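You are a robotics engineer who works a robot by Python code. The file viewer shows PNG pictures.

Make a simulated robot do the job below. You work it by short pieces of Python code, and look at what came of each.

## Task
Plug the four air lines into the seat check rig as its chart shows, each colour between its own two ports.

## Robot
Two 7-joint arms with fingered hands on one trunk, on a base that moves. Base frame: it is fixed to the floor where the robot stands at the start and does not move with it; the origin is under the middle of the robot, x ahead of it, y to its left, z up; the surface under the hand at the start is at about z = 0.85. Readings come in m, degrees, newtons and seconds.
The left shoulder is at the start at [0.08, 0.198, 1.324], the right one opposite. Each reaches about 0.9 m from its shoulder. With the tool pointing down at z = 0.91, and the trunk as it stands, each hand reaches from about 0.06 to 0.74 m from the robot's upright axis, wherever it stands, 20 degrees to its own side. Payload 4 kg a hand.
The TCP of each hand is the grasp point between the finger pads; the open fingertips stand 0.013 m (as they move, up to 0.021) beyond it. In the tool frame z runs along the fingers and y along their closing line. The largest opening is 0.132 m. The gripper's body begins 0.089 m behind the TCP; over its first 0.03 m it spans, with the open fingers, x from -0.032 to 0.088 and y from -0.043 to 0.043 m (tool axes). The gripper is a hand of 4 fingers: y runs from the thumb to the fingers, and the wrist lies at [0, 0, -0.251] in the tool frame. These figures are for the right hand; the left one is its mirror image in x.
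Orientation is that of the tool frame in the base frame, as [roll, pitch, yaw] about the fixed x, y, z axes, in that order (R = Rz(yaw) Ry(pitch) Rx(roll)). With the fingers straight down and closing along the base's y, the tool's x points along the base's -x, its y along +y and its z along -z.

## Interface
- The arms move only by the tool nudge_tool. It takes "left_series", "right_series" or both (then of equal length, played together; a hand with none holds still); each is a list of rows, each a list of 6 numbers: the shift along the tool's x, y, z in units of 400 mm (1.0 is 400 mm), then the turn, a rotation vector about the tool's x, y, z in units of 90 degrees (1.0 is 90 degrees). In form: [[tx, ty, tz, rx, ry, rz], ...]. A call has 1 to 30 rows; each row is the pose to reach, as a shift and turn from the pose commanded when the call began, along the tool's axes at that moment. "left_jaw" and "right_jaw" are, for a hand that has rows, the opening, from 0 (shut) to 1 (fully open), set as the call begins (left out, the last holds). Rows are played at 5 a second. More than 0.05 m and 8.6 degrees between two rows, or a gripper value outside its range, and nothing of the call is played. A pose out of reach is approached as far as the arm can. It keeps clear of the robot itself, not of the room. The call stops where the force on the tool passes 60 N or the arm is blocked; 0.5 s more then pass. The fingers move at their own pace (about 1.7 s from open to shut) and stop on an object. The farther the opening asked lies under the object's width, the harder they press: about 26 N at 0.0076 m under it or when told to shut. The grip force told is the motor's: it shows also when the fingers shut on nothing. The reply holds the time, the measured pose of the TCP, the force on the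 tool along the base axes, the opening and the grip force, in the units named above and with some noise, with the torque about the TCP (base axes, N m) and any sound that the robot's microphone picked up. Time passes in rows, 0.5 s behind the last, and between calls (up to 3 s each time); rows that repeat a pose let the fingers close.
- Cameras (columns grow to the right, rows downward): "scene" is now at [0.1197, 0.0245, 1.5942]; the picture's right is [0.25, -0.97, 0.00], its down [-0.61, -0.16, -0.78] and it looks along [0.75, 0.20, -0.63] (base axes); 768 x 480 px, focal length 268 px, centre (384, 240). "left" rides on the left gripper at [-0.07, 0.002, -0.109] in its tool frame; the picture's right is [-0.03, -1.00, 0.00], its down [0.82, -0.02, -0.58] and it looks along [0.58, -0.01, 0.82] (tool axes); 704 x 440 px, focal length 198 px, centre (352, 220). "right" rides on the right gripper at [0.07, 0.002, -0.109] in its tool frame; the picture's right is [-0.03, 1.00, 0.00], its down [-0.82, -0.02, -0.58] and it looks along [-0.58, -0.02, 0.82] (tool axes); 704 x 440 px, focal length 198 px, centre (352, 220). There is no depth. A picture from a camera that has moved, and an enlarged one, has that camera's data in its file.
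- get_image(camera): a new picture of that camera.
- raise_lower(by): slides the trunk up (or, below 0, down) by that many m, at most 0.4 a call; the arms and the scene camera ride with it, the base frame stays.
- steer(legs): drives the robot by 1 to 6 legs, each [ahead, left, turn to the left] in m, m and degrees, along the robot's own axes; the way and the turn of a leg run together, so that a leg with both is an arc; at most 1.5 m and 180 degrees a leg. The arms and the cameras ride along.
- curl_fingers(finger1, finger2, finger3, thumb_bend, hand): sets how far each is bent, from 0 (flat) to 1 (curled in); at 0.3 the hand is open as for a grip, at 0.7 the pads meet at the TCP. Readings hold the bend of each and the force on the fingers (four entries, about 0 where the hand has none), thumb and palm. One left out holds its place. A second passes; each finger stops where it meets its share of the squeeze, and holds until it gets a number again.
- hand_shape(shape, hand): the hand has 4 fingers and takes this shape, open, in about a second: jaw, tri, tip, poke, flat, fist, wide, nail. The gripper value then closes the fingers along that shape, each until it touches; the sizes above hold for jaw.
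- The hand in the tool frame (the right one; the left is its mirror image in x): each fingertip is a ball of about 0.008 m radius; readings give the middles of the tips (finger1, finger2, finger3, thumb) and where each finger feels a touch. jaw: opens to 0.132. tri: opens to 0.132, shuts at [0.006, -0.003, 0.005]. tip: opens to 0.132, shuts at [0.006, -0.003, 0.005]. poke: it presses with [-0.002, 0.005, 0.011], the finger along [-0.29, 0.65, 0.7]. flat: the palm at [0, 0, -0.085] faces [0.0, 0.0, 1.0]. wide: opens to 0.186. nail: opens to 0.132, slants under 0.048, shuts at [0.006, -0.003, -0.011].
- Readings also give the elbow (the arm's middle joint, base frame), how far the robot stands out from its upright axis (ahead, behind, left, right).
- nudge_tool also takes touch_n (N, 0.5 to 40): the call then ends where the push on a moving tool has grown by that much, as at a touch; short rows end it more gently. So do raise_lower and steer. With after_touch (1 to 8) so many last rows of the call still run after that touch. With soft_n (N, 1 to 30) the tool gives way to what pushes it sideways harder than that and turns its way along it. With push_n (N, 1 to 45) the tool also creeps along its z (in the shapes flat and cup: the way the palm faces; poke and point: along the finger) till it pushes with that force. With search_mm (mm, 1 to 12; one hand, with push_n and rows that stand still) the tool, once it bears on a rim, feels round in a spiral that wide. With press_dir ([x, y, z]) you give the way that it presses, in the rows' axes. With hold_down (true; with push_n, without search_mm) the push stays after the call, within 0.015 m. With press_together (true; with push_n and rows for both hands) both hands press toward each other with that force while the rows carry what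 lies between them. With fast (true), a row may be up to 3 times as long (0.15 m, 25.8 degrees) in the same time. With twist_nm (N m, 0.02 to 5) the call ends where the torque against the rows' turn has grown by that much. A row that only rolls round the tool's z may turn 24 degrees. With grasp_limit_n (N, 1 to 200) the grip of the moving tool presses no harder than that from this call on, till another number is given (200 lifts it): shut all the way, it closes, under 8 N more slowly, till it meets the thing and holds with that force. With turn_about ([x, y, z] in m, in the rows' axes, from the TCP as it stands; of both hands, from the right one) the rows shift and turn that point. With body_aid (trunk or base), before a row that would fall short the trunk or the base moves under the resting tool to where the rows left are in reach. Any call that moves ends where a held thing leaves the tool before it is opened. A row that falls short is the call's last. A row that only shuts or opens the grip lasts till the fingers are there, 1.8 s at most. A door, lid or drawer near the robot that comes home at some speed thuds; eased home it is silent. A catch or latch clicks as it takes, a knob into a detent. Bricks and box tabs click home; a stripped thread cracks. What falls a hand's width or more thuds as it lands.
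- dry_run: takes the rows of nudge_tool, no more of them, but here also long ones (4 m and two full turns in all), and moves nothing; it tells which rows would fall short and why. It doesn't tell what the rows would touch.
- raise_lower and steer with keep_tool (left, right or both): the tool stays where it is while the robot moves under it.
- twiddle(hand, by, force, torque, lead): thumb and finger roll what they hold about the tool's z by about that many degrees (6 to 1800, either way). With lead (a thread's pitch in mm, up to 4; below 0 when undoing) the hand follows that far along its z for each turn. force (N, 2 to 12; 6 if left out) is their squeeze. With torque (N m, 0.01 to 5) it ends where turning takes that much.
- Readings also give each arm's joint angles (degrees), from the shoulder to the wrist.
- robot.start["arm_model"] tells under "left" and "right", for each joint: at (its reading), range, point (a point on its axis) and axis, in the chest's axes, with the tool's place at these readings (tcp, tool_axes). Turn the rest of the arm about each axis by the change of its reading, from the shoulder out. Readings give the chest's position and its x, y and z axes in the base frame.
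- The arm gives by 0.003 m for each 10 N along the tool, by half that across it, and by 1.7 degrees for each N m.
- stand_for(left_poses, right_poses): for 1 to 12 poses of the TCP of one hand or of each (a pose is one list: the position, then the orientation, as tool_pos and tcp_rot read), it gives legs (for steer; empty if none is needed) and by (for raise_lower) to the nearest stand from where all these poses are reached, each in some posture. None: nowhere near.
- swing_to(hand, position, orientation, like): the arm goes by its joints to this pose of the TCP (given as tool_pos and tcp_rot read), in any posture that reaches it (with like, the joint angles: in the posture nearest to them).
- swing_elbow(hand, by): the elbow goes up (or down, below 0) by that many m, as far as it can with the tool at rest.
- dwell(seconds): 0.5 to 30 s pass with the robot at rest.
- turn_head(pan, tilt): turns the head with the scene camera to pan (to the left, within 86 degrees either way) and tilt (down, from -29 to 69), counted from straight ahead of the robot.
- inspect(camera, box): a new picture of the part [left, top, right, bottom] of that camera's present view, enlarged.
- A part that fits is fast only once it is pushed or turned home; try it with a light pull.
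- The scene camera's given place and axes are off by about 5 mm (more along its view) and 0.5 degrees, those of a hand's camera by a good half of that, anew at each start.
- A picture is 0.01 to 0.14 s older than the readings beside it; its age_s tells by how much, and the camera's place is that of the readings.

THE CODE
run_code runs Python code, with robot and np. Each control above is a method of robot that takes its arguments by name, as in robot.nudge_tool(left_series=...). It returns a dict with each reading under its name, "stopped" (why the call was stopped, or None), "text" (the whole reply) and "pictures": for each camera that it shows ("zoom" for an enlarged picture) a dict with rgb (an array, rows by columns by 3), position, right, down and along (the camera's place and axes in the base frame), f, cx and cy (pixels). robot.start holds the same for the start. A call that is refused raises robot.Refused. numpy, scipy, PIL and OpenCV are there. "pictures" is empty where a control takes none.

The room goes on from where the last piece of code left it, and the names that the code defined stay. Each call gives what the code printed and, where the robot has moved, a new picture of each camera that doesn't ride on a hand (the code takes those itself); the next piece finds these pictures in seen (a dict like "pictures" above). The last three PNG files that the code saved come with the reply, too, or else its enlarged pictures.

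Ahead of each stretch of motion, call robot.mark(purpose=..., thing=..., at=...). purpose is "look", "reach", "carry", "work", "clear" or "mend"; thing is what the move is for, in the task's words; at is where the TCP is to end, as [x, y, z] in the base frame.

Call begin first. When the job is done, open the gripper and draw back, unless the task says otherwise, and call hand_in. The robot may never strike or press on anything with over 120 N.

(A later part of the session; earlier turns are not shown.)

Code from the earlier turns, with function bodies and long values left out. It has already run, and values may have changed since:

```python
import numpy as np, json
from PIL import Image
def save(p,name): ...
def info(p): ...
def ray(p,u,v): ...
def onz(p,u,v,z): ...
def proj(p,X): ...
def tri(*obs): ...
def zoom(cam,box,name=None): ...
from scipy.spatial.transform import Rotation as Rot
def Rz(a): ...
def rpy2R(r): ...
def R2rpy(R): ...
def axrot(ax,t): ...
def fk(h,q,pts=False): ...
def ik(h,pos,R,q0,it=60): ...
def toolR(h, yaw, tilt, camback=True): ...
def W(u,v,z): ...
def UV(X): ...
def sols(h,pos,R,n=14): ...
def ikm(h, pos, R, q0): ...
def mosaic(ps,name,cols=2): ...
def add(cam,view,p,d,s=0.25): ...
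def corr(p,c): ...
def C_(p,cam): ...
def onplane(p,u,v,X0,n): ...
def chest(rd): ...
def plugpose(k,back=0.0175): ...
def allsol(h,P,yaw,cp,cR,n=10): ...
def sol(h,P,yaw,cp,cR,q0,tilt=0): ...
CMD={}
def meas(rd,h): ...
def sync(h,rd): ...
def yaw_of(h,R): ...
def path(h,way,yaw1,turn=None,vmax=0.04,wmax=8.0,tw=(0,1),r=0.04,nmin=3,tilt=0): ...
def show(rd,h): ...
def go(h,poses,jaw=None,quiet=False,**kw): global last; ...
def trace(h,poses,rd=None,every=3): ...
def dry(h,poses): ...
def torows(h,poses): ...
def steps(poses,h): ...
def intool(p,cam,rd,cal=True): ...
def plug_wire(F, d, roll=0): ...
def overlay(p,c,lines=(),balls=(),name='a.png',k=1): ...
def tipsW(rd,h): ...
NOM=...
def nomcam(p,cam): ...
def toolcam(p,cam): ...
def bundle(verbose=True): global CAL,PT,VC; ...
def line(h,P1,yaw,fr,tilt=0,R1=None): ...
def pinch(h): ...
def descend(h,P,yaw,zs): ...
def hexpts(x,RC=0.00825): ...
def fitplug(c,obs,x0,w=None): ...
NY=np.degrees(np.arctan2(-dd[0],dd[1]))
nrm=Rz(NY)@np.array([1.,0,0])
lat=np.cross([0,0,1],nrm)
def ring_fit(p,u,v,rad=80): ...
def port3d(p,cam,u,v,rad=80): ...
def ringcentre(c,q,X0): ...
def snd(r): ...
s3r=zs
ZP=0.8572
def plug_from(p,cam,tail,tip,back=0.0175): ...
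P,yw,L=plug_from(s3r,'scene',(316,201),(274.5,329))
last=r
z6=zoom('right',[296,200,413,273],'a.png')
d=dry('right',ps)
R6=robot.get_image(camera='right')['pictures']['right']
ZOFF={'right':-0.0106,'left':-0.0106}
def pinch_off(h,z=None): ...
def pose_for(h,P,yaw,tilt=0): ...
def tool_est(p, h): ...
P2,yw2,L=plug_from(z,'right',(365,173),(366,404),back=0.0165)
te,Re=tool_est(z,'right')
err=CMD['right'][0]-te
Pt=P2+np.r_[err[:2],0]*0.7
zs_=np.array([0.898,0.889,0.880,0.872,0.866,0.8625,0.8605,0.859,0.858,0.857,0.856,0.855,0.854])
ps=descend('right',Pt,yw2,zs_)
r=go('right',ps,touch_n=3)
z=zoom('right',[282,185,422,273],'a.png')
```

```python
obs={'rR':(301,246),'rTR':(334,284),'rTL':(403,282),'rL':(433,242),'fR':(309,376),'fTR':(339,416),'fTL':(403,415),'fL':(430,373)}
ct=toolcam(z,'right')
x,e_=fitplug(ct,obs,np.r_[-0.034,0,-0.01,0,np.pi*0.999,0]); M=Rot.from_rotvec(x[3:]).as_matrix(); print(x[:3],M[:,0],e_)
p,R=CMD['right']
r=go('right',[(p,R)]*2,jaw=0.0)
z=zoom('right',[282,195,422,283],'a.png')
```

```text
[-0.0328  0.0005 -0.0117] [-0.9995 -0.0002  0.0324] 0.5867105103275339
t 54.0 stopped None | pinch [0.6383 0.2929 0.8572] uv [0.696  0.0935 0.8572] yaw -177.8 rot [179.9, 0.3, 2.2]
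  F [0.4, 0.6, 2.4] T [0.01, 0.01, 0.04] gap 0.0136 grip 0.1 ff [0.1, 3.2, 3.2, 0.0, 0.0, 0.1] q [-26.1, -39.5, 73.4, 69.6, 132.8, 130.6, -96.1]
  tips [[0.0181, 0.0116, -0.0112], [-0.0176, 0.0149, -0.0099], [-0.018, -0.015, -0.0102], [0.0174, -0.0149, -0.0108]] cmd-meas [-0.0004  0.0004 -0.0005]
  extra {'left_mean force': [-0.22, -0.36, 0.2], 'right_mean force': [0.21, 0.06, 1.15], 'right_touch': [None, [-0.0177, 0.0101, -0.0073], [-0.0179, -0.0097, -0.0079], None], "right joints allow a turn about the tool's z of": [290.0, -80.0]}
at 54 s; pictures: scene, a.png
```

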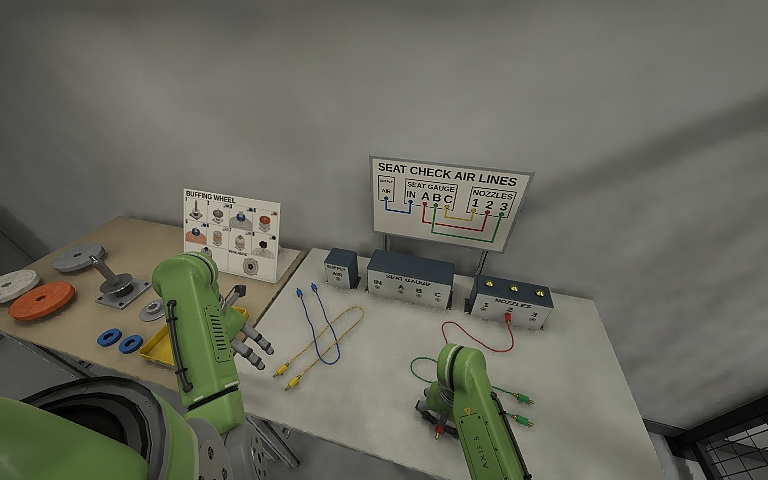

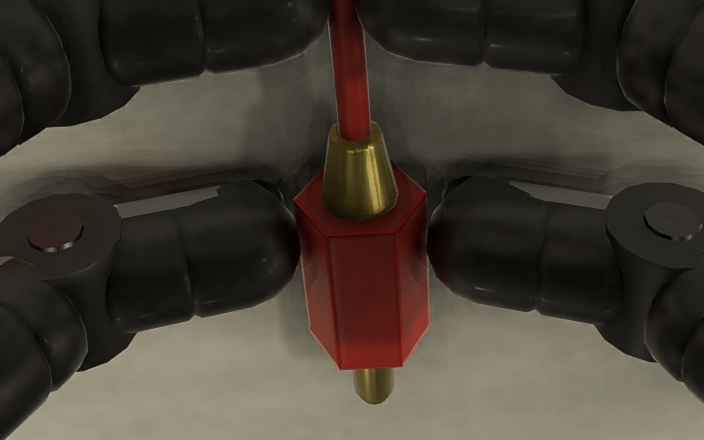

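```python
robot.mark(purpose='carry',thing='red air line, second plug, to SEAT GAUGE port A',at=pose_for('right',PT['A']-nrm*0.0165,NY)[0].tolist())
p,R=CMD['right']
r=go('right',[(p+[0,0,dz],R) for dz in (0,0,0.003,0.010,0.018,0.026,0.032)])
z=zoom('right',[282,195,422,283],'a.png')
```

```text
t 56.4 stopped None | pinch [0.6365 0.2928 0.8915] uv [0.6943 0.094  0.8915] yaw -177.8 rot [179.9, 0.3, 2.2]
  F [0.4, -0.4, -0.8] T [0.01, 0.0, 0.03] gap 0.0028 grip 24.6 ff [0.1, 20.1, 19.8, 0.1, 0.0, 0.1] q [-26.4, -42.0, 79.7, 69.3, 128.5, 136.9, -100.2]
  tips [[0.0187, 0.0026, -0.0124], [-0.0179, 0.0126, -0.0117], [-0.0181, -0.0132, -0.0124], [0.0181, -0.0068, -0.0126]] cmd-meas [ 0.0012  0.0007 -0.0008]
  extra {'right_touch': [None, [-0.019, 0.0067, -0.0075], [-0.0192, -0.0067, -0.0077], None], "right joints allow a turn about the tool's z of": [290.0, -80.0]}
at 57 s; pictures: scene, a.png
```

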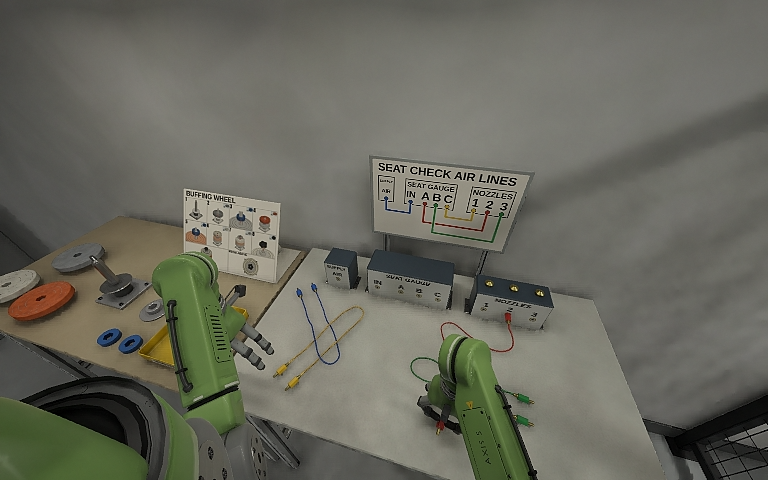

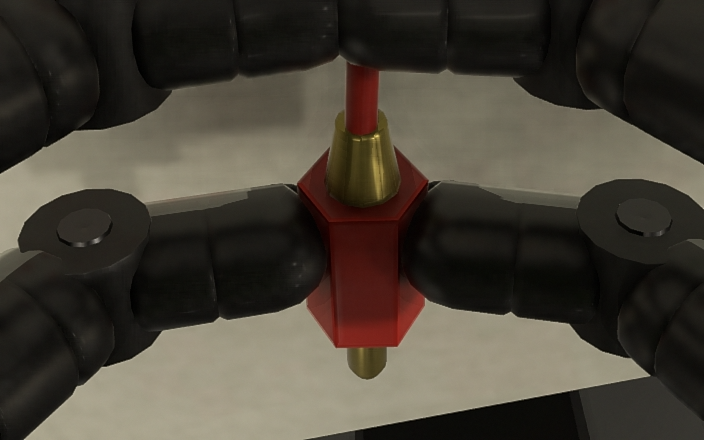

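```python
def fit_in_hand(z,h,obs,roll=0):
    ct=toolcam(z,h); sg=-1 if h=='right' else 1
    Rb_=np.diag([-1.,1,-1]) if h=='right' else np.diag([1.,-1,-1])
    x0=np.r_[sg*0.034,0,-0.008,(Rot.from_matrix(Rb_)*Rot.from_euler('xyz',[roll,0.01,0.01])).as_rotvec()]
    x,e=fitplug(ct,obs,x0); M=Rot.from_rotvec(x[3:]).as_matrix()
    s_=(sg*0.018-x[0])/M[0,0]
    print('face',x[:3],'dir',M[:,0],'nose down %.1f'%np.degrees(np.arcsin(M[2,0])),'axis at pinch',x[:3]+M[:,0]*s_,'tip',hexpts(x)['tip'],'rms %.2f'%e)
    return x
Image.fromarray(np.asarray(z['rgb']).astype(np.uint8)).crop((262,90,462,400)).resize((800,1240),Image.BICUBIC).save('a.png')
obs={'rR':(297,184),'rTR':(329,222),'rTL':(399,222),'rL':(430,182),'fR':(306,306),'fTR':(335,347),'fTL':(397,347),'fL':(426,305)}
x=fit_in_hand(z,'right',obs)
```

```text
face [-0.0318  0.     -0.009 ] dir [-0.9959 -0.0035  0.0906] nose down 5.2 axis at pinch [-0.018   0.0001 -0.0102] tip [-0.0457 -0.     -0.0077] rms 0.82
at 57 s; pictures: a.png
```

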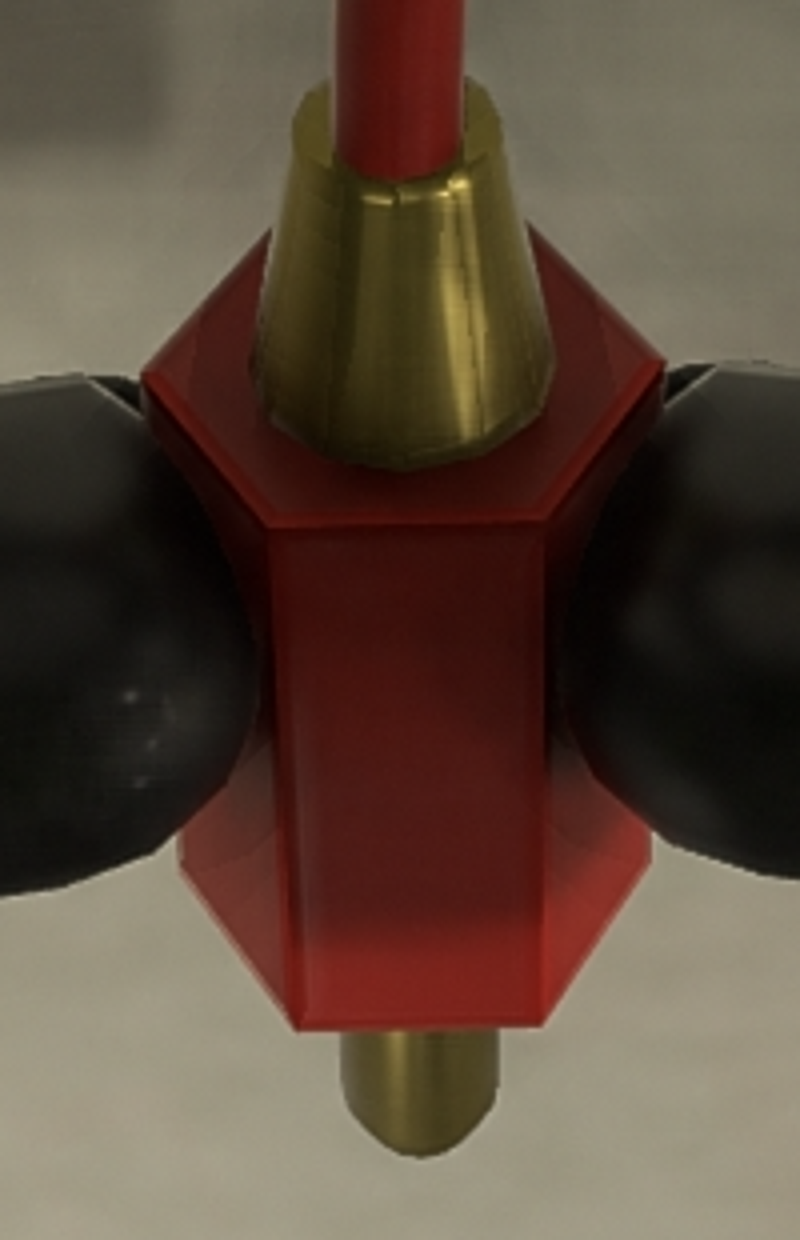

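```python
GEO=dict(RC=0.00825,L=0.024)
def hexpts(x):
    RC,Lb=GEO['RC'],GEO['L']; F=x[:3]; R=Rot.from_rotvec(x[3:6]).as_matrix(); out={}
    for nm,a in [('L',0),('TL',60),('TR',120),('R',180),('BR',240),('BL',300),('T',90)]:
        o=np.array([0,RC*np.cos(np.radians(a)),RC*np.sin(np.radians(a))])
        out['f'+nm]=F+R@o; out['r'+nm]=F+R@(o+[-Lb,0,0])
    out['tail']=F+R@[-0.034,0,0]; out['tip']=F+R@[0.014,0,0]; out['ball']=F+R@[0.011,0,0]
    return out
oA={'rR':(293,237),'rTR':(319,265),'rTL':(384,262),'rL':(412,233),'fR':(302,362),'fTR':(329,394),'fTL':(385,393),'fL':(411,360)}; pA=dict(f=987.8,cx=352,cy=250)
oB={'rR':(301,246),'rTR':(334,284),'rTL':(403,282),'rL':(433,242),'fR':(309,376),'fTR':(339,416),'fTL':(403,415),'fL':(430,373)}; pB=dict(f=987.8,cx=352,cy=175)
obs={k:(262+u/4,90+v/4) for k,(u,v) in {'rR':(142,376),'rTR':(270,527),'rTL':(546,521),'rL':(666,362),'fR':(178,865),'fTR':(297,1031),'fTL':(544,1028),'fL':(652,860)}.items()}
for RC,Lb in [(0.00825,0.024),(0.0084,0.024),(0.0085,0.024)]:
    GEO.update(RC=RC,L=Lb); print(RC,Lb); fit_in_hand(pA,'right',oA); fit_in_hand(pB,'right',oB); fit_in_hand(z,'right',obs)
```

```text
0.00825 0.024
face [-0.0326 -0.0012  0.0065] dir [-0.9998  0.0068  0.0189] nose down 1.1 axis at pinch [-0.018  -0.0013  0.0063] tip [-0.0466 -0.0011  0.0068] rms 1.00
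face [-0.0328  0.0005 -0.0117] dir [-0.9995 -0.0002  0.0324] nose down 1.9 axis at pinch [-0.018   0.0005 -0.0121] tip [-0.0468  0.0005 -0.0112] rms 0.59
face [-0.0324  0.     -0.0084] dir [-0.997   0.      0.0777] nose down 4.5 axis at pinch [-0.018   0.     -0.0096] tip [-0.0464  0.     -0.0074] rms 0.65
0.0084 0.024
face [-0.0338 -0.0012  0.0079] dir [-1.      0.0071  0.0041] nose down 0.2 axis at pinch [-0.018  -0.0013  0.0079] tip [-0.0478 -0.0011  0.008 ] rms 0.85
face [-0.0341  0.0005 -0.0104] dir [-0.9998 -0.0002  0.0193] nose down 1.1 axis at pinch [-0.018   0.0005 -0.0107] tip [-0.0481  0.0005 -0.0101] rms 0.48
face [-0.0338  0.     -0.0071] dir [-0.9979  0.0001  0.065 ] nose down 3.7 axis at pinch [-0.018   0.     -0.0082] tip [-0.0478  0.     -0.0062] rms 0.54
0.0085 0.024
face [-0.0346 -0.0012  0.0088] dir [-1.      0.0074 -0.0057] nose down -0.3 axis at pinch [-0.018  -0.0014  0.0089] tip [-0.0486 -0.0011  0.0088] rms 0.77
face [-0.035   0.0005 -0.0096] dir [-0.9999 -0.0002  0.0106] nose down 0.6 axis at pinch [-0.018   0.0005 -0.0098] tip [-0.049   0.0005 -0.0094] rms 0.45
face [-0.0347  0.     -0.0063] dir [-0.9984  0.0001  0.0566] nose down 3.2 axis at pinch [-0.018   0.     -0.0072] tip [-0.0487  0.     -0.0055] rms 0.49
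at 57 s; pictures: none, as the robot has not moved
```

```python
GEO.update(RC=0.00843,L=0.024)
xin=fit_in_hand(z,'right',obs)
r=robot.steer(legs=[[0.055,0.0,0.0]]); last=r
print(r['stopped'],r['robot x, y, heading'],r['stands out'])
sync('right',r); sync('left',r); show(r,'right')
def pre_point(h,port,tip_t,tilt,gap=0.011):
    R=toolR(h,NY,tilt); return PT[port]-nrm*gap-R@(np.array(tip_t)-pinch_off(h))
TILT=3.0
pre=pre_point('right','A',hexpts(xin)['tip'],TILT)
ps=path('right',[pinch('right')+[0.03,0.03,0.02],pre-nrm*0.05+[0,0,0.005],pre],NY,turn=-165,tw=(0.0,0.9),tilt=TILT)
print(steps(ps,'right')); d=dry('right',ps)
ins=[(ps[-1][0]+nrm*f,ps[-1][1]) for f in (0.015,0.033)]
d2=dry('right',ps+ins)
if 'every row' in d2['text']:
    r=go('right',ps)
    R7=robot.get_image(camera='right')['pictures']['right']; save(R7,'a.png')
    z=zoom('right',[296,215,413,288],'b.png')
```

```text
face [-0.0341  0.     -0.0069] dir [-0.998   0.0001  0.0625] nose down 3.6 axis at pinch [-0.018   0.     -0.0079] tip [-0.048  0.    -0.006] rms 0.53
None [0.3392, 0.2535, 17.5] [0.465, 0.275, 0.524, 0.322]
t 58.2 stopped None | pinch [0.6911 0.3091 0.8914] uv [0.7513 0.0935 0.8914] yaw -177.7 rot [179.8, 0.6, 2.3]
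  F [0.3, -0.9, -0.4] T [0.0, 0.04, -0.02] gap 0.0019 grip 25.8 ff [0.1, 23.6, 23.7, 0.1, 0.0, 0.1] q [-26.3, -42.0, 79.9, 69.2, 128.4, 137.0, -100.4]
  tips [[0.0184, 0.0018, -0.0123], [-0.0181, 0.0124, -0.0127], [-0.0181, -0.0121, -0.0113], [0.0187, -0.0057, -0.0118]] cmd-meas [0. 0. 0.]
  extra {'right_touch': [None, [-0.0198, 0.007, -0.0074], [-0.0187, -0.0077, -0.0075], None]}
(np.float64(0.02271049165932736), np.float64(7.797217087516126))
24 rows: every row is in reach
26 rows: every row is in reach
t 64.0 stopped None | pinch [0.8599 0.5345 0.9056] uv [0.9786 0.2598 0.9056] yaw 16.7 rot [-180.0, 3.3, -163.3]
  F [-0.8, 0.4, 0.4] T [0.0, 0.02, -0.01] gap 0.0019 grip 25.5 ff [0.1, 24.2, 24.6, 0.0, 0.1, 0.1] q [-33.4, 38.4, 13.0, 53.2, 133.0, 127.2, 78.4]
  tips [[0.0184, 0.0018, -0.0123], [-0.0181, 0.0124, -0.0127], [-0.0181, -0.0121, -0.0113], [0.0187, -0.0057, -0.0118]] cmd-meas [ 0.0034  0.0004 -0.0014]
  extra {'right_touch': [None, [-0.0192, 0.0067, -0.0075], [-0.02, -0.0064, -0.0071], None], "right joints allow a turn about the tool's z of": [90.0, -260.0]}
at 64 s; pictures: scene, a.png, b.png
```

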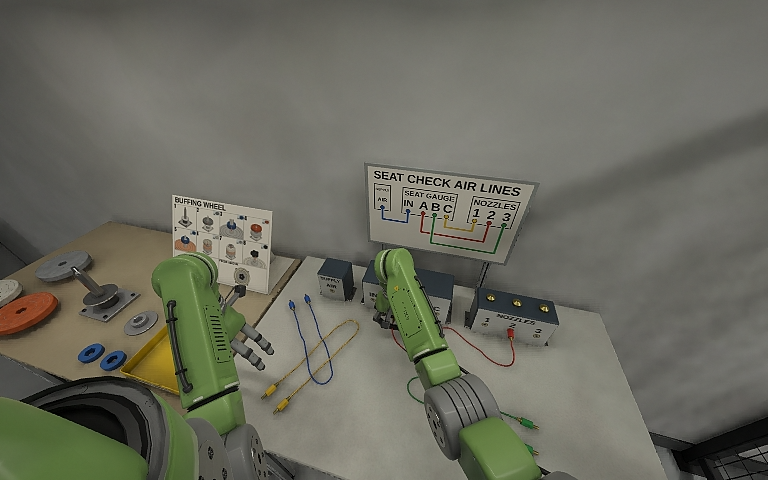

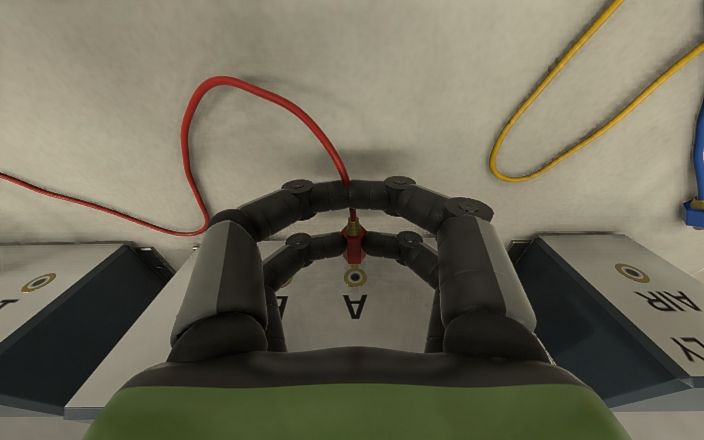

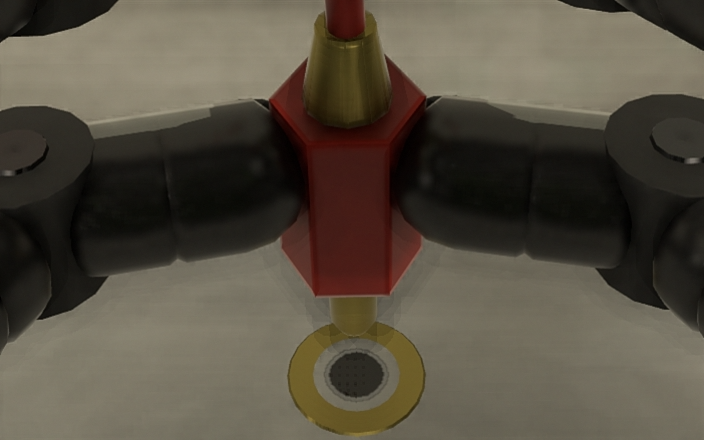

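```python
xs=fit_in_hand(z6,'right',{'rBR':(287,134),'rR':(296,176),'rTR':(365,193),'rTL':(419,162),'rL':(407,121),'fR':(302,324),'fTR':(367,342),'fTL':(419,313)},roll=-0.6)
ct=toolcam(z6,'right'); print('face px',proj(ct,xs[:3]))
a=onplane(ct,286.5,298,xs[:3],np.array([1.,0,0])); b=onplane(ct,429,296,xs[:3],np.array([1.,0,0])); cc=onplane(ct,359,350,xs[:3],np.array([1.,0,0])); print('ring r',np.linalg.norm(a-b)/2,np.linalg.norm(cc-xs[:3]))
def ring_in_tool(z,h,u,v,rr,rad=95):
    (e,q),(e2,q2)=ring_fit(z,u,v,rad); ct=toolcam(z,h); te,Re=tool_est(z,h)
    n_t,l_t,u_t=Re.T@nrm,Re.T@lat,Re.T@np.array([0,0,1.])
    o,dv=ray(ct,*e[0]); X0=o+dv*0.16
    X=np.array([onplane(ct,a,b,X0,n_t) for a,b in q]); y=np.c_[(X-X0)@l_t,(X-X0)@u_t]
    s=np.linalg.lstsq(np.c_[2*y,np.ones(len(y))],(y**2).sum(1),rcond=None)[0]; r0=np.sqrt(s[2]+s[0]**2+s[1]**2)
    Xc=X0+l_t*s[0]+u_t*s[1]; uv=proj(ct,Xc)
    Xs=o+(Xc-o)*rr/r0
    dv=(Xc-o)/np.linalg.norm(Xc-o); Xz=o+dv*((0.8997-te[2])-u_t@o)/(u_t@dv)
    print('ring px',uv,'n',len(q),'by size',Xs,'by height',Xz,'radius by height %.5f'%(r0*np.linalg.norm(Xz-o)/np.linalg.norm(Xc-o)))
    return Xs,Xz,uv,(n_t,l_t,u_t)
obs={'rR':(269,102),'rTR':(308,146),'rTL':(389,144),'rL':(427,98),'fR':(280,245),'fTR':(316,295.5),'fTL':(389,294.5),'fL':(423,241)}
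xin=fit_in_hand(z,'right',obs)
Xs,Xz,uv,(n_t,l_t,u_t)=ring_in_tool(z,'right',356,374,0.0092)
for X in (Xs,Xz):
    dlt=X-hexpts(xin)['tip']; print('port - tip: ahead %.4f left %.4f up %.4f'%(dlt@n_t,dlt@l_t,dlt@u_t))
te,Re=tool_est(z,'right'); print('port world',te+Re@Xz,PT['A'], 'tool',te,last['right_tool_pos'],CMD['right'][0])
r7a=zoom('right',[587,235,704,308],'a.png'); r7b=zoom('right',[0,245,117,318],'b.png')
```

```text
face [-0.0387  0.0004  0.0054] dir [-1.      0.0006  0.0099] nose down 0.6 axis at pinch [-0.018   0.0004  0.0052] tip [-0.0527  0.0004  0.0056] rms 0.99
face px [355.8684 295.4218]
ring r 0.009237056497262882 0.009679068805100074
face [-0.0344 -0.0002 -0.0059] dir [-0.9968  0.0009  0.0799] nose down 4.6 axis at pinch [-0.018  -0.0003 -0.0072] tip [-0.0484 -0.0002 -0.0048] rms 1.29
ring px [355.9051 374.529 ] n 57 by size [-0.0611 -0.0001 -0.0037] by height [-0.0621 -0.0001 -0.0029] radius by height 0.00927
port - tip: ahead 0.0128 left 0.0002 up -0.0003
port - tip: ahead 0.0138 left 0.0002 up -0.0011
port world [0.9022 0.5475 0.8997] [0.9029 0.5466 0.8996] tool [0.843  0.5296 0.8932] [0.8433, 0.5294, 0.8926] [0.8467 0.5298 0.8912]
at 64 s; pictures: a.png, b.png
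```

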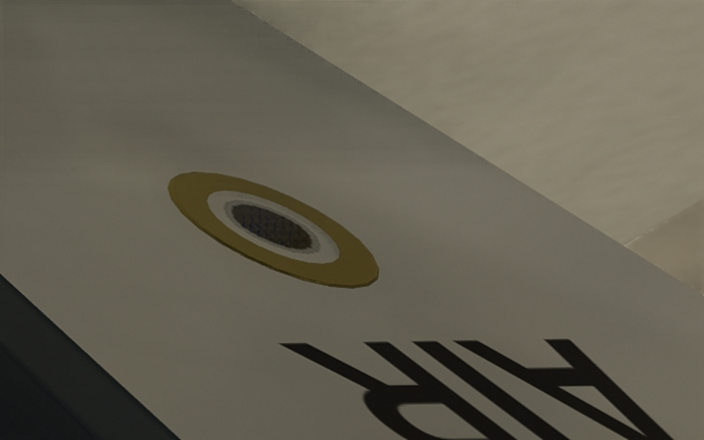

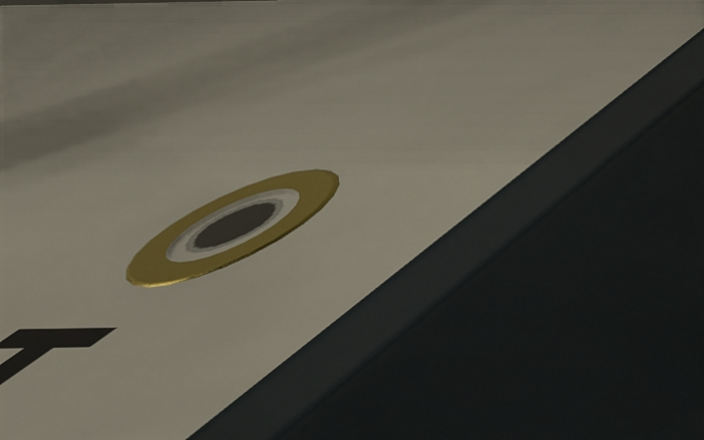

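```python
def insert(h,ahead,left,up,over=0.006,touch=20):
    p,R=CMD[h]; p0=meas(last,h)[0]; side=lat*left+np.array([0,0,up]); tot=ahead+0.014+over
    fw=list(np.linspace(0,ahead,4)[1:])+list(np.linspace(ahead,tot,int(np.ceil((tot-ahead)/0.002))+1)[1:])
    r=go(h,[(p+side*min(1,f/(0.6*ahead))+nrm*f,R) for f in fw],touch_n=touch)
    print('advance %.4f of %.4f'%((meas(r,h)[0]-p0)@nrm,ahead+0.014),'F along %.1f'%(np.array(r[h+'_ft_force'])@nrm),snd(r))
    return r
robot.mark(purpose='work',thing='press the red plug home in SEAT GAUGE port A',at=(meas(last,'right')[0]+nrm*0.0273).tolist())
r=insert('right',0.0133,0.0002,-0.0007)
z6=zoom('right',[296,215,413,288],'a.png')
R8=robot.get_image(camera='right')['pictures']['right']; save(R8,'b.png')
```

```text
t 67.2 stopped None | pinch [0.886  0.5422 0.9036] uv [1.0058 0.2595 0.9036] yaw 16.5 rot [179.9, 3.2, -163.5]
  F [-13.7, -8.8, 2.6] T [0.09, -0.15, -0.11] gap 0.0018 grip 26.0 ff [0.0, 24.5, 28.5, 0.0, 0.0, 0.0] q [-31.9, 47.6, 6.7, 44.7, 138.2, 118.9, 82.4]
  tips [[0.0184, 0.0018, -0.0123], [-0.0181, 0.0124, -0.0127], [-0.0185, -0.0134, -0.0109], [0.0187, -0.0057, -0.0118]] cmd-meas [ 0.0095  0.0018 -0.0003]
  extra {'right_touch': [None, [-0.0183, 0.0075, -0.0062], [-0.0187, -0.0082, -0.0066], None], "right joints allow a turn about the tool's z of": [90.0, -260.0], 'heard': 'snap'}
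advance 0.0270 of 0.0273 F along -15.6 ['heard: snap']
at 67 s; pictures: scene, a.png, b.png
```

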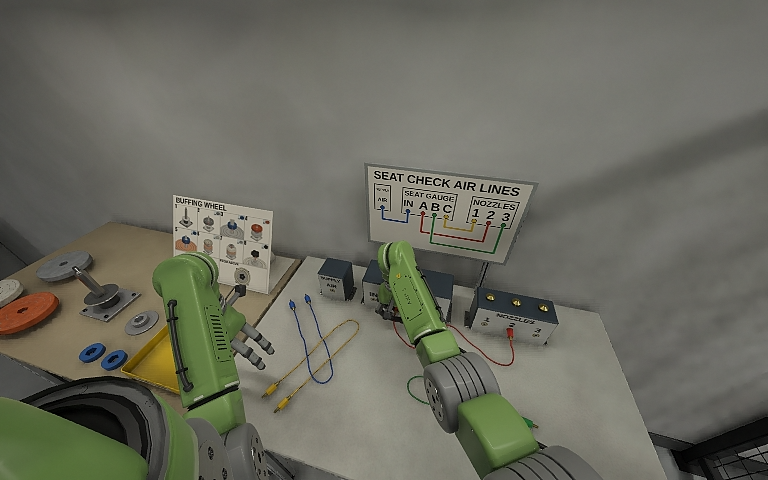

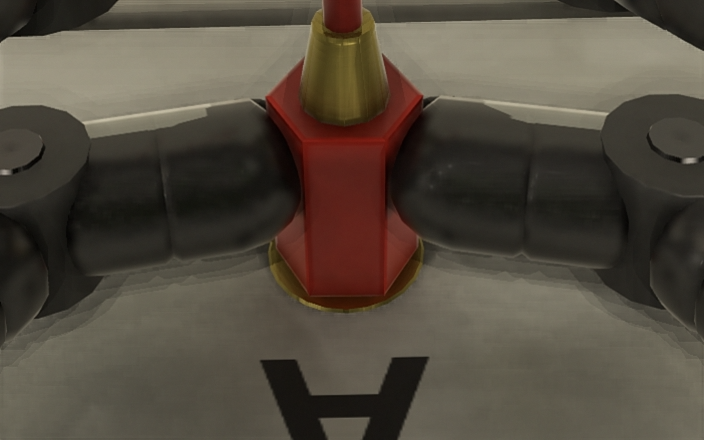

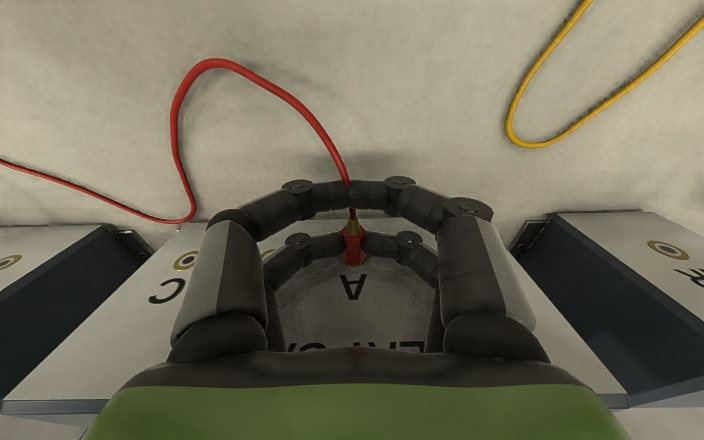

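```python
def pull(h,back=0.0095):
    p,R=CMD[h]; p0=meas(last,h)[0]
    r=go(h,[(p-nrm*f,R) for f in (back*0.45,back*0.8,back,back,back)])
    print('moved %.4f'%((meas(r,h)[0]-p0)@nrm),'F along %.1f'%(np.array(r[h+'_mean force'])@nrm),snd(r)); return r
robot.mark(purpose='work',thing='light pull on the red plug in port A',at=(meas(last,'right')[0]-nrm*0.001).tolist())
r=pull('right')
z6b=zoom('right',[296,215,413,288],'a.png')
ct=toolcam(R6,'right')
for (a,b) in [((265,187),(283,241)),((438,184),(425,241))]:
    c2=dict(ct); c2['position']=ct['position']+[0.036,0,0]; print('knuckle cap',tri((ct,*a),(c2,*b)))
for x_ in (0.027,0.029): print('middle joint',onplane(ct,514,215,np.array([x_,0,0]),np.array([1.,0,0])), 'knuckle rim',onplane(ct,456,186,np.array([x_,0,0]),np.array([1.,0,0])),onplane(ct,420,182,np.array([x_,0,0]),np.array([1.,0,0])))
s4g=zoom('scene',[470,395,598,475],'b.png')
```

```text
t 68.2 stopped None | pinch [0.8857 0.5417 0.9027] uv [1.0054 0.2591 0.9027] yaw 16.6 rot [180.0, 3.3, -163.4]
  F [6.8, 0.6, -0.9] T [0.0, 0.09, -0.05] gap 0.0014 grip 26.0 ff [0.0, 25.1, 26.9, 0.0, 0.0, 0.1] q [-32.2, 45.3, 8.5, 47.0, 136.8, 120.8, 81.3]
  tips [[0.0184, 0.0018, -0.0123], [-0.0175, 0.0122, -0.01], [-0.0185, -0.0134, -0.0109], [0.0187, -0.0057, -0.0118]] cmd-meas [ 0.0005 -0.0005 -0.0007]
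  extra {'left_mean force': [-0.06, 0.36, 0.17], 'right_mean force': [5.62, 0.39, -0.72], 'right_touch': [None, [-0.0189, 0.0068, -0.0065], [-0.02, -0.0081, -0.0071], None], "right joints allow a turn about the tool's z of": [90.0, -260.0]}
moved -0.0002 F along 5.5 []
knuckle cap (array([ 0.0265, -0.0436, -0.0174]), [0.0004, 0.0004])
knuckle cap (array([ 0.0273,  0.041 , -0.0204]), [0.0003, 0.0003])
middle joint [ 0.027   0.059  -0.0474] knuckle rim [ 0.027   0.0486 -0.0223] [ 0.027   0.0332 -0.017 ]
middle joint [ 0.029   0.0562 -0.0503] knuckle rim [ 0.029   0.0463 -0.0264] [ 0.029   0.0316 -0.0213]
at 68 s; pictures: scene, a.png, b.png
```

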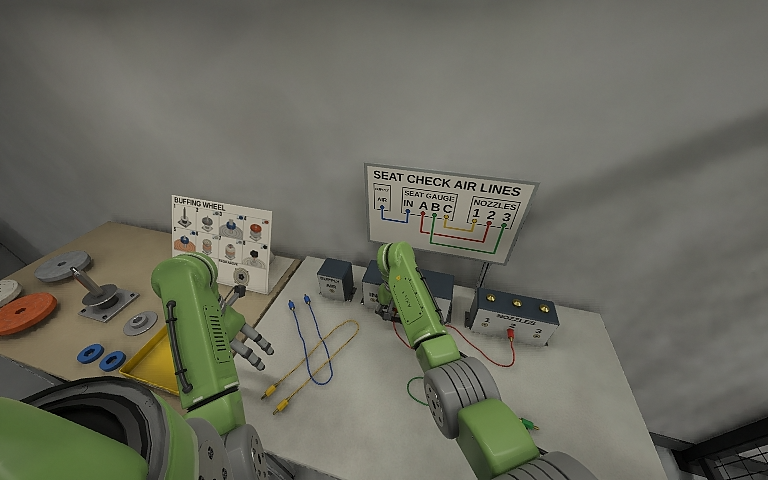

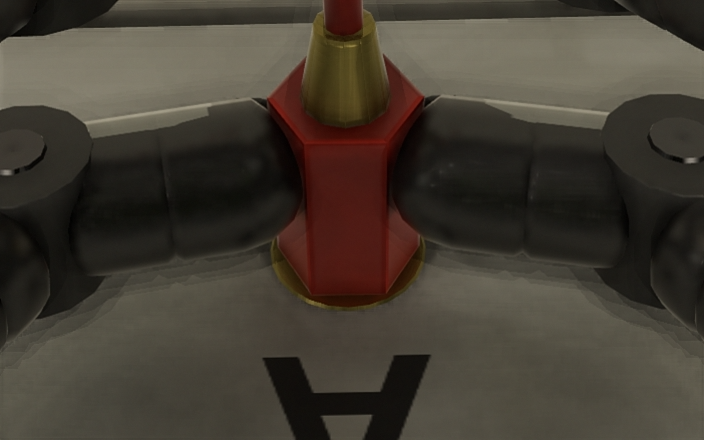

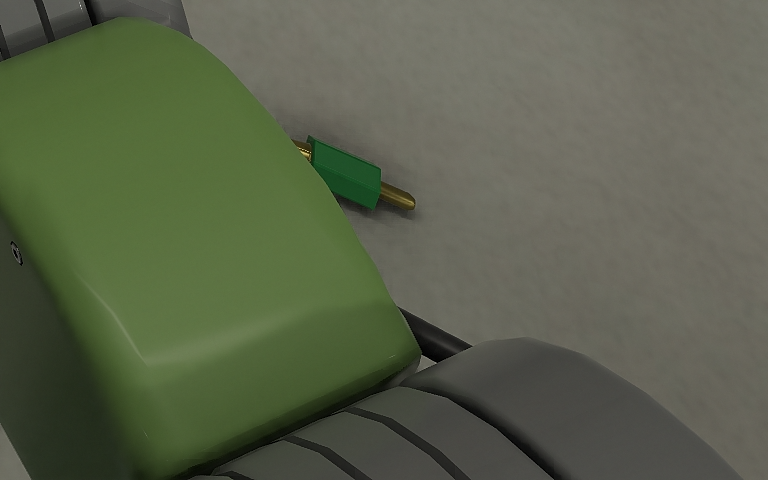

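```python
P,yw=plugpose('gF',0.017); Pn,_=plugpose('gN',0.017)
dvec=Rz(yw)@np.array([1.,0,0]); away=(P-Pn)-dvec*((P-Pn)@dvec); print('spacing',np.linalg.norm(away)); away/=np.linalg.norm(away)
p,R=CMD['right']
robot.mark(purpose='clear',thing='red plug in port A',at=(p-nrm*0.015+[0,0,0.045]).tolist())
r=go('right',[(p+nrm*0.001,R)],jaw=0.028,quiet=True); print(r['right_finger_gap'],r['right_ft_force'])
hov=P+away*0.004+[0,0,0.028]
ps=path('right',[pinch('right')-nrm*0.012+[0,0,0.05],hov+[0,0,0.035],hov],yw,turn=-99,tw=(0.15,0.92))
print(steps(ps,'right')); d=dry('right',ps)
if 'every row' in d['text'] and r['right_finger_gap']>0.022:
    robot.mark(purpose='reach',thing='green air line, first plug',at=pose_for('right',P,yw)[0].tolist())
    r=go('right',ps)
    R9=robot.get_image(camera='right')['pictures']['right']; save(R9,'a.png')
    z=zoom('right',[252,160,462,291],'b.png')
    zs=zoom('scene',[370,270,562,390],'c.png')
```

```text
spacing 0.05186990450427315
0.0296 [0.2, 0.6, -0.3]
(np.float64(0.03566767516238128), np.float64(7.561482238449978))
18 rows: every row is in reach
t 74.1 stopped None | pinch [0.7991 0.1428 0.8852] uv [ 0.806  -0.097   0.8852] yaw -81.6 rot [179.8, -0.4, 98.4]
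  F [-0.1, 0.6, 0.4] T [-0.01, 0.0, 0.01] gap 0.0293 grip 0.0 ff [0.1, 0.0, 0.0, 0.1, 0.1, 0.1] q [4.8, -22.4, 47.7, 91.5, 111.1, 158.5, 115.1]
  tips [[0.0184, 0.0215, -0.0108], [-0.018, 0.0216, -0.0113], [-0.0177, -0.0219, -0.0113], [0.0189, -0.0217, -0.0115]] cmd-meas [0.0032 0.0015 0.0008]
  extra {"right joints allow a turn about the tool's z of": [60.0, -310.0]}
at 74 s; pictures: scene, a.png, b.png, c.png
```

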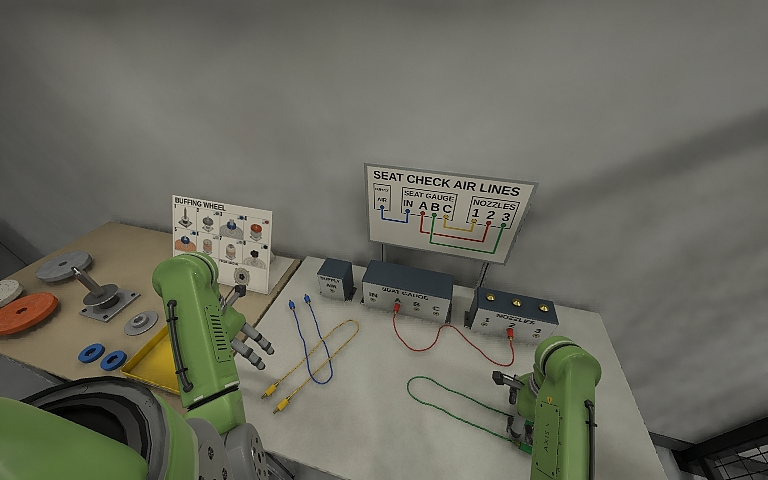

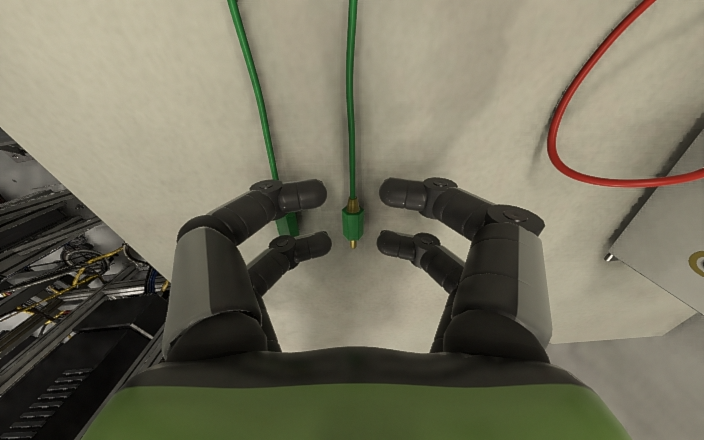

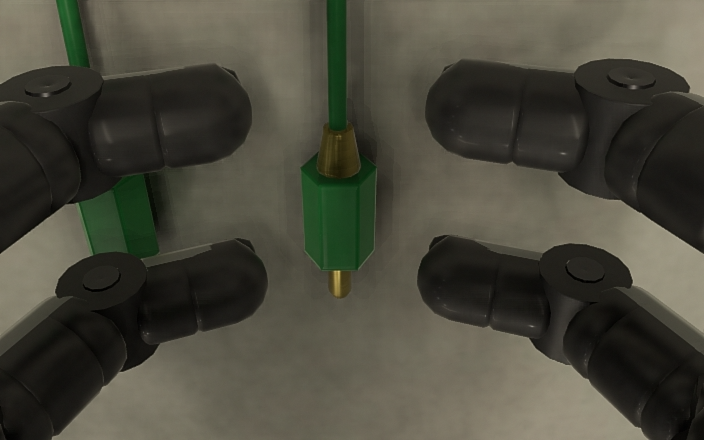

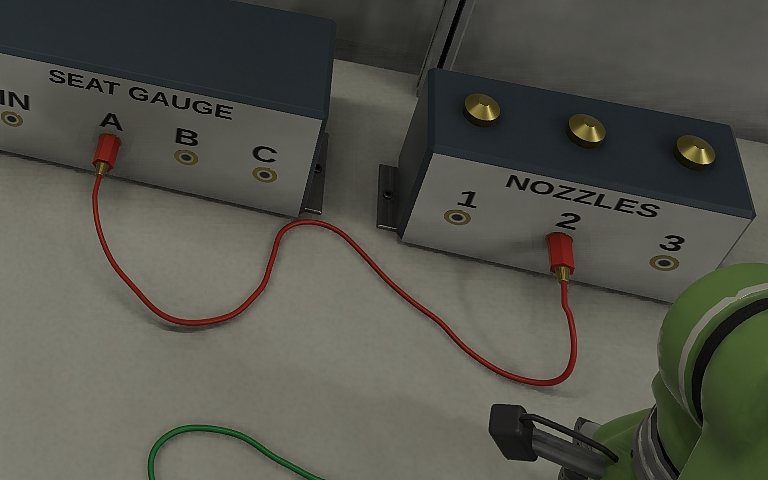

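```python
x=fit_in_hand(z,'right',{'rR':(301,170),'rTR':(320,187),'rTL':(360,186),'rL':(377,168),'fR':(305,252),'fTR':(322,270),'fTL':(358,270),'fL':(375,250)})
P2,yw2,L=plug_from(z,'right',(338,129),(340,292),back=0.017); print(P2,yw2,L,P,yw)
te,Re=tool_est(z,'right'); err=CMD['right'][0]-te; print(te,last['right_tool_pos'],'err',err,'plug in tool',Re.T@(P2-te))
Pt=P2+away*0.0042+np.r_[err[:2],0]*0.9
yw3=(yw+yw2)/2
ps=descend('right',Pt,yw3,[0.879,0.872,0.867,0.8635,0.861,0.8595,0.858,0.857,0.856,0.855,0.854])
d=dry('right',ps)
r=go('right',ps,touch_n=3)
z=zoom('right',[252,160,462,291],'a.png')
```

```text
face [-0.0346 -0.0009  0.0181] dir [-0.9998 -0.014   0.0102] nose down 0.6 axis at pinch [-0.018  -0.0006  0.0179] tip [-0.0486 -0.0011  0.0183] rms 0.54
[0.7982 0.1446 0.8572] -82.30161423985271 0.046813451552651854 [0.7985 0.1437 0.8574] -81.77098144548779
[0.7965 0.161  0.8738] [0.7967, 0.1606, 0.874] err [0.0034 0.0011 0.001 ] plug in tool [-0.0166 -0.0007  0.0165]
11 rows: every row is in reach
t 76.9 stopped stopped in row 11 (right hand): the force on the tool changed by as much as was asked; the commanded pose now lies on the row's line, as far along as the tool got | pinch [0.8025 0.146  0.858 ] uv [ 0.8101 -0.095   0.858 ] yaw -82.1 rot [179.7, -0.2, 97.9]
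  F [-0.7, -0.6, 2.3] T [-0.03, 0.02, -0.01] gap 0.0286 grip 0.1 ff [0.0, 0.0, 1.7, 0.1, 0.2, 0.0] q [4.4, -17.5, 37.4, 94.4, 117.3, 151.3, 122.3]
  tips [[0.0184, 0.0215, -0.0108], [-0.018, 0.0216, -0.0113], [-0.0177, -0.0219, -0.0113], [0.0189, -0.0217, -0.0115]] cmd-meas [0. 0. 0.]
  extra {'right_touch': [None, None, [-0.0196, -0.0182, -0.0031], None], "right joints allow a turn about the tool's z of": [60.0, -320.0], 'stopped in row 11 (right hand)': "the force on the tool changed by as much as was asked; the commanded pose now lies on the row's line, as far along as the tool got"}
at 77 s; pictures: scene, a.png
```

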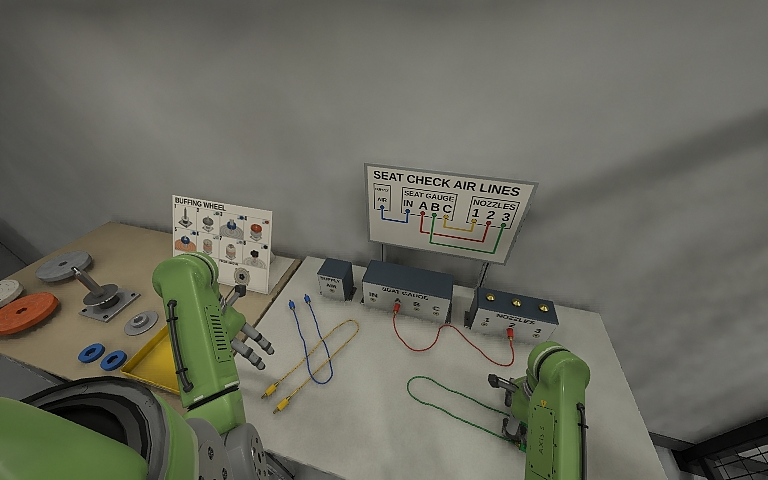

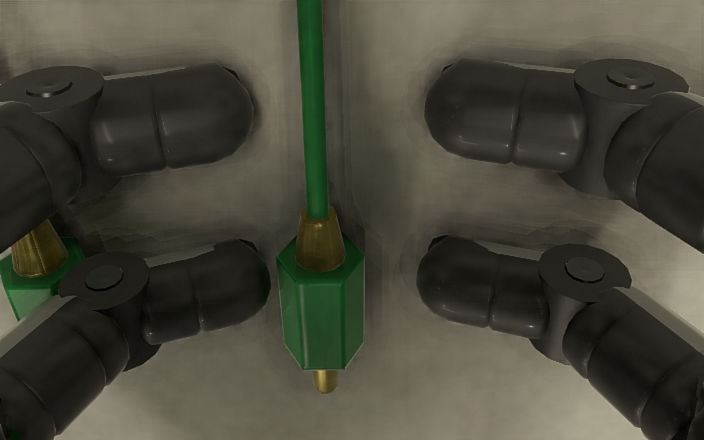

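```python
p,R=CMD['right']
r=go('right',[(p,R)]*4,jaw=0.0)
z=zoom('right',[282,195,422,283],'a.png')
```

```text
t 78.2 stopped None | pinch [0.8035 0.146  0.8573] uv [ 0.8111 -0.0953  0.8573] yaw -82.1 rot [179.7, -0.2, 97.9]
  F [1.2, -0.6, 3.6] T [0.03, -0.02, 0.01] gap 0.0091 grip 0.0 ff [0.9, 0.2, 0.7, 0.0, 0.6, 0.1] q [4.4, -17.5, 37.3, 94.5, 117.4, 151.2, 122.4]
  tips [[0.0179, 0.0066, -0.0108], [-0.0179, 0.0166, -0.0108], [-0.0181, -0.0151, -0.0106], [0.0188, -0.0103, -0.011]] cmd-meas [-0.0001 -0.0001  0.0001]
  extra {'left_mean force': [-0.33, 0.03, 0.38], 'right_mean force': [0.13, -0.2, 1.74], 'right_touch': [[0.0184, 0.0078, -0.0031], [-0.0187, 0.0132, -0.0074], [-0.0185, -0.012, -0.0079], [0.018, -0.0098, -0.0032]], "right joints allow a turn about the tool's z of": [60.0, -320.0]}
at 78 s; pictures: scene, a.png
```

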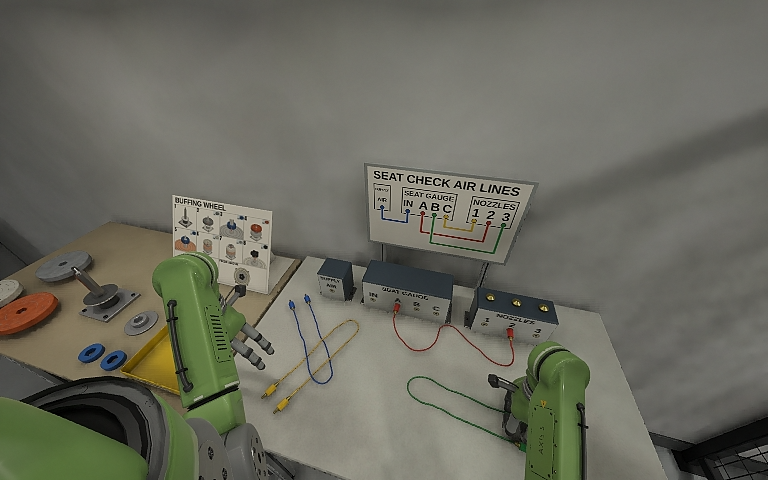

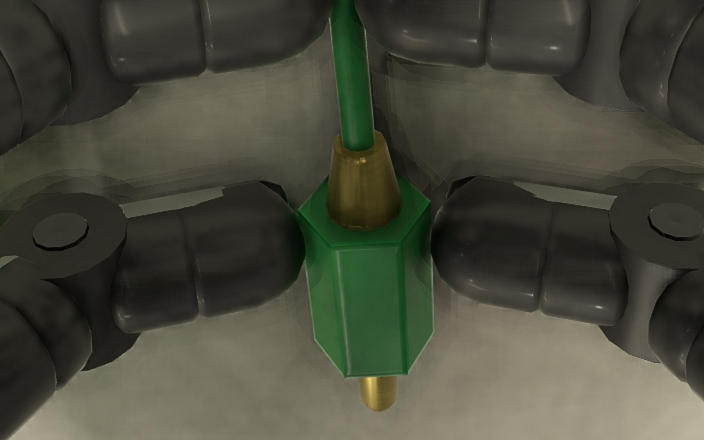

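```python
def carry(h,port,turn,via=None,still=3,tw=(0.1,0.9),tilt=3.0,run=True,vmax=0.04):
    p,R=CMD[h]; sg=-1 if h=='right' else 1
    pre=pre_point(h,port,[sg*0.048,0,-0.0055],tilt)
    head=[(p,R)]*still+[(p+[0,0,0.003],R),(p+[0,0,0.010],R)]
    CMD[h]=head[-1]; P0=pinch(h); dirv=pre-P0; dirv[2]=0; dirv/=np.linalg.norm(dirv)
    way=[P0+dirv*0.008+[0,0,0.045]]+(via or [])+[pre-nrm*0.05+[0,0,0.008],pre]
    ps=path(h,way,NY,turn=turn,tw=tw,tilt=tilt,vmax=vmax); CMD[h]=(p,R); ps=head+ps
    print(len(ps),steps(ps,h))
    dps=ps[still:]+[(ps[-1][0]+nrm*0.033,ps[-1][1])]
    d=dry(h,dps)
    if run and 'every row' in d['text'] and len(ps)<=30:
        robot.mark(purpose='carry',thing=THING+' to port '+port,at=ps[-1][0].tolist())
        return go(h,ps)
    return ps
THING='green air line, first plug,'
r=carry('right','B',99)
R10=robot.get_image(camera='right')['pictures']['right']; save(R10,'a.png')
z=zoom('right',[296,215,413,288],'b.png')
```

```text
22 (np.float64(0.03188795971073707), np.float64(7.630770666251151))
20 rows: every row is in reach
t 83.2 stopped None | pinch [0.8812 0.4791 0.9047] uv [0.9827 0.2006 0.9047] yaw 16.8 rot [-179.8, 2.7, -163.2]
  F [-0.4, -0.1, 0.4] T [0.03, 0.02, -0.01] gap 0.0023 grip 18.7 ff [0.1, 20.4, 20.1, 0.0, 0.1, 0.1] q [-28.0, 25.8, 30.3, 49.4, 131.8, 129.5, 71.5]
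  tips [[0.0179, 0.0031, -0.0122], [-0.0177, 0.0128, -0.013], [-0.0183, -0.0129, -0.0112], [0.0188, -0.0055, -0.0123]] cmd-meas [-0.0006 -0.0017 -0.0001]
  extra {'right_touch': [None, [-0.0189, 0.0078, -0.0115], [-0.0187, -0.0072, -0.0093], None], "right joints allow a turn about the tool's z of": [100.0, -250.0]}
at 83 s; pictures: scene, a.png, b.png
```

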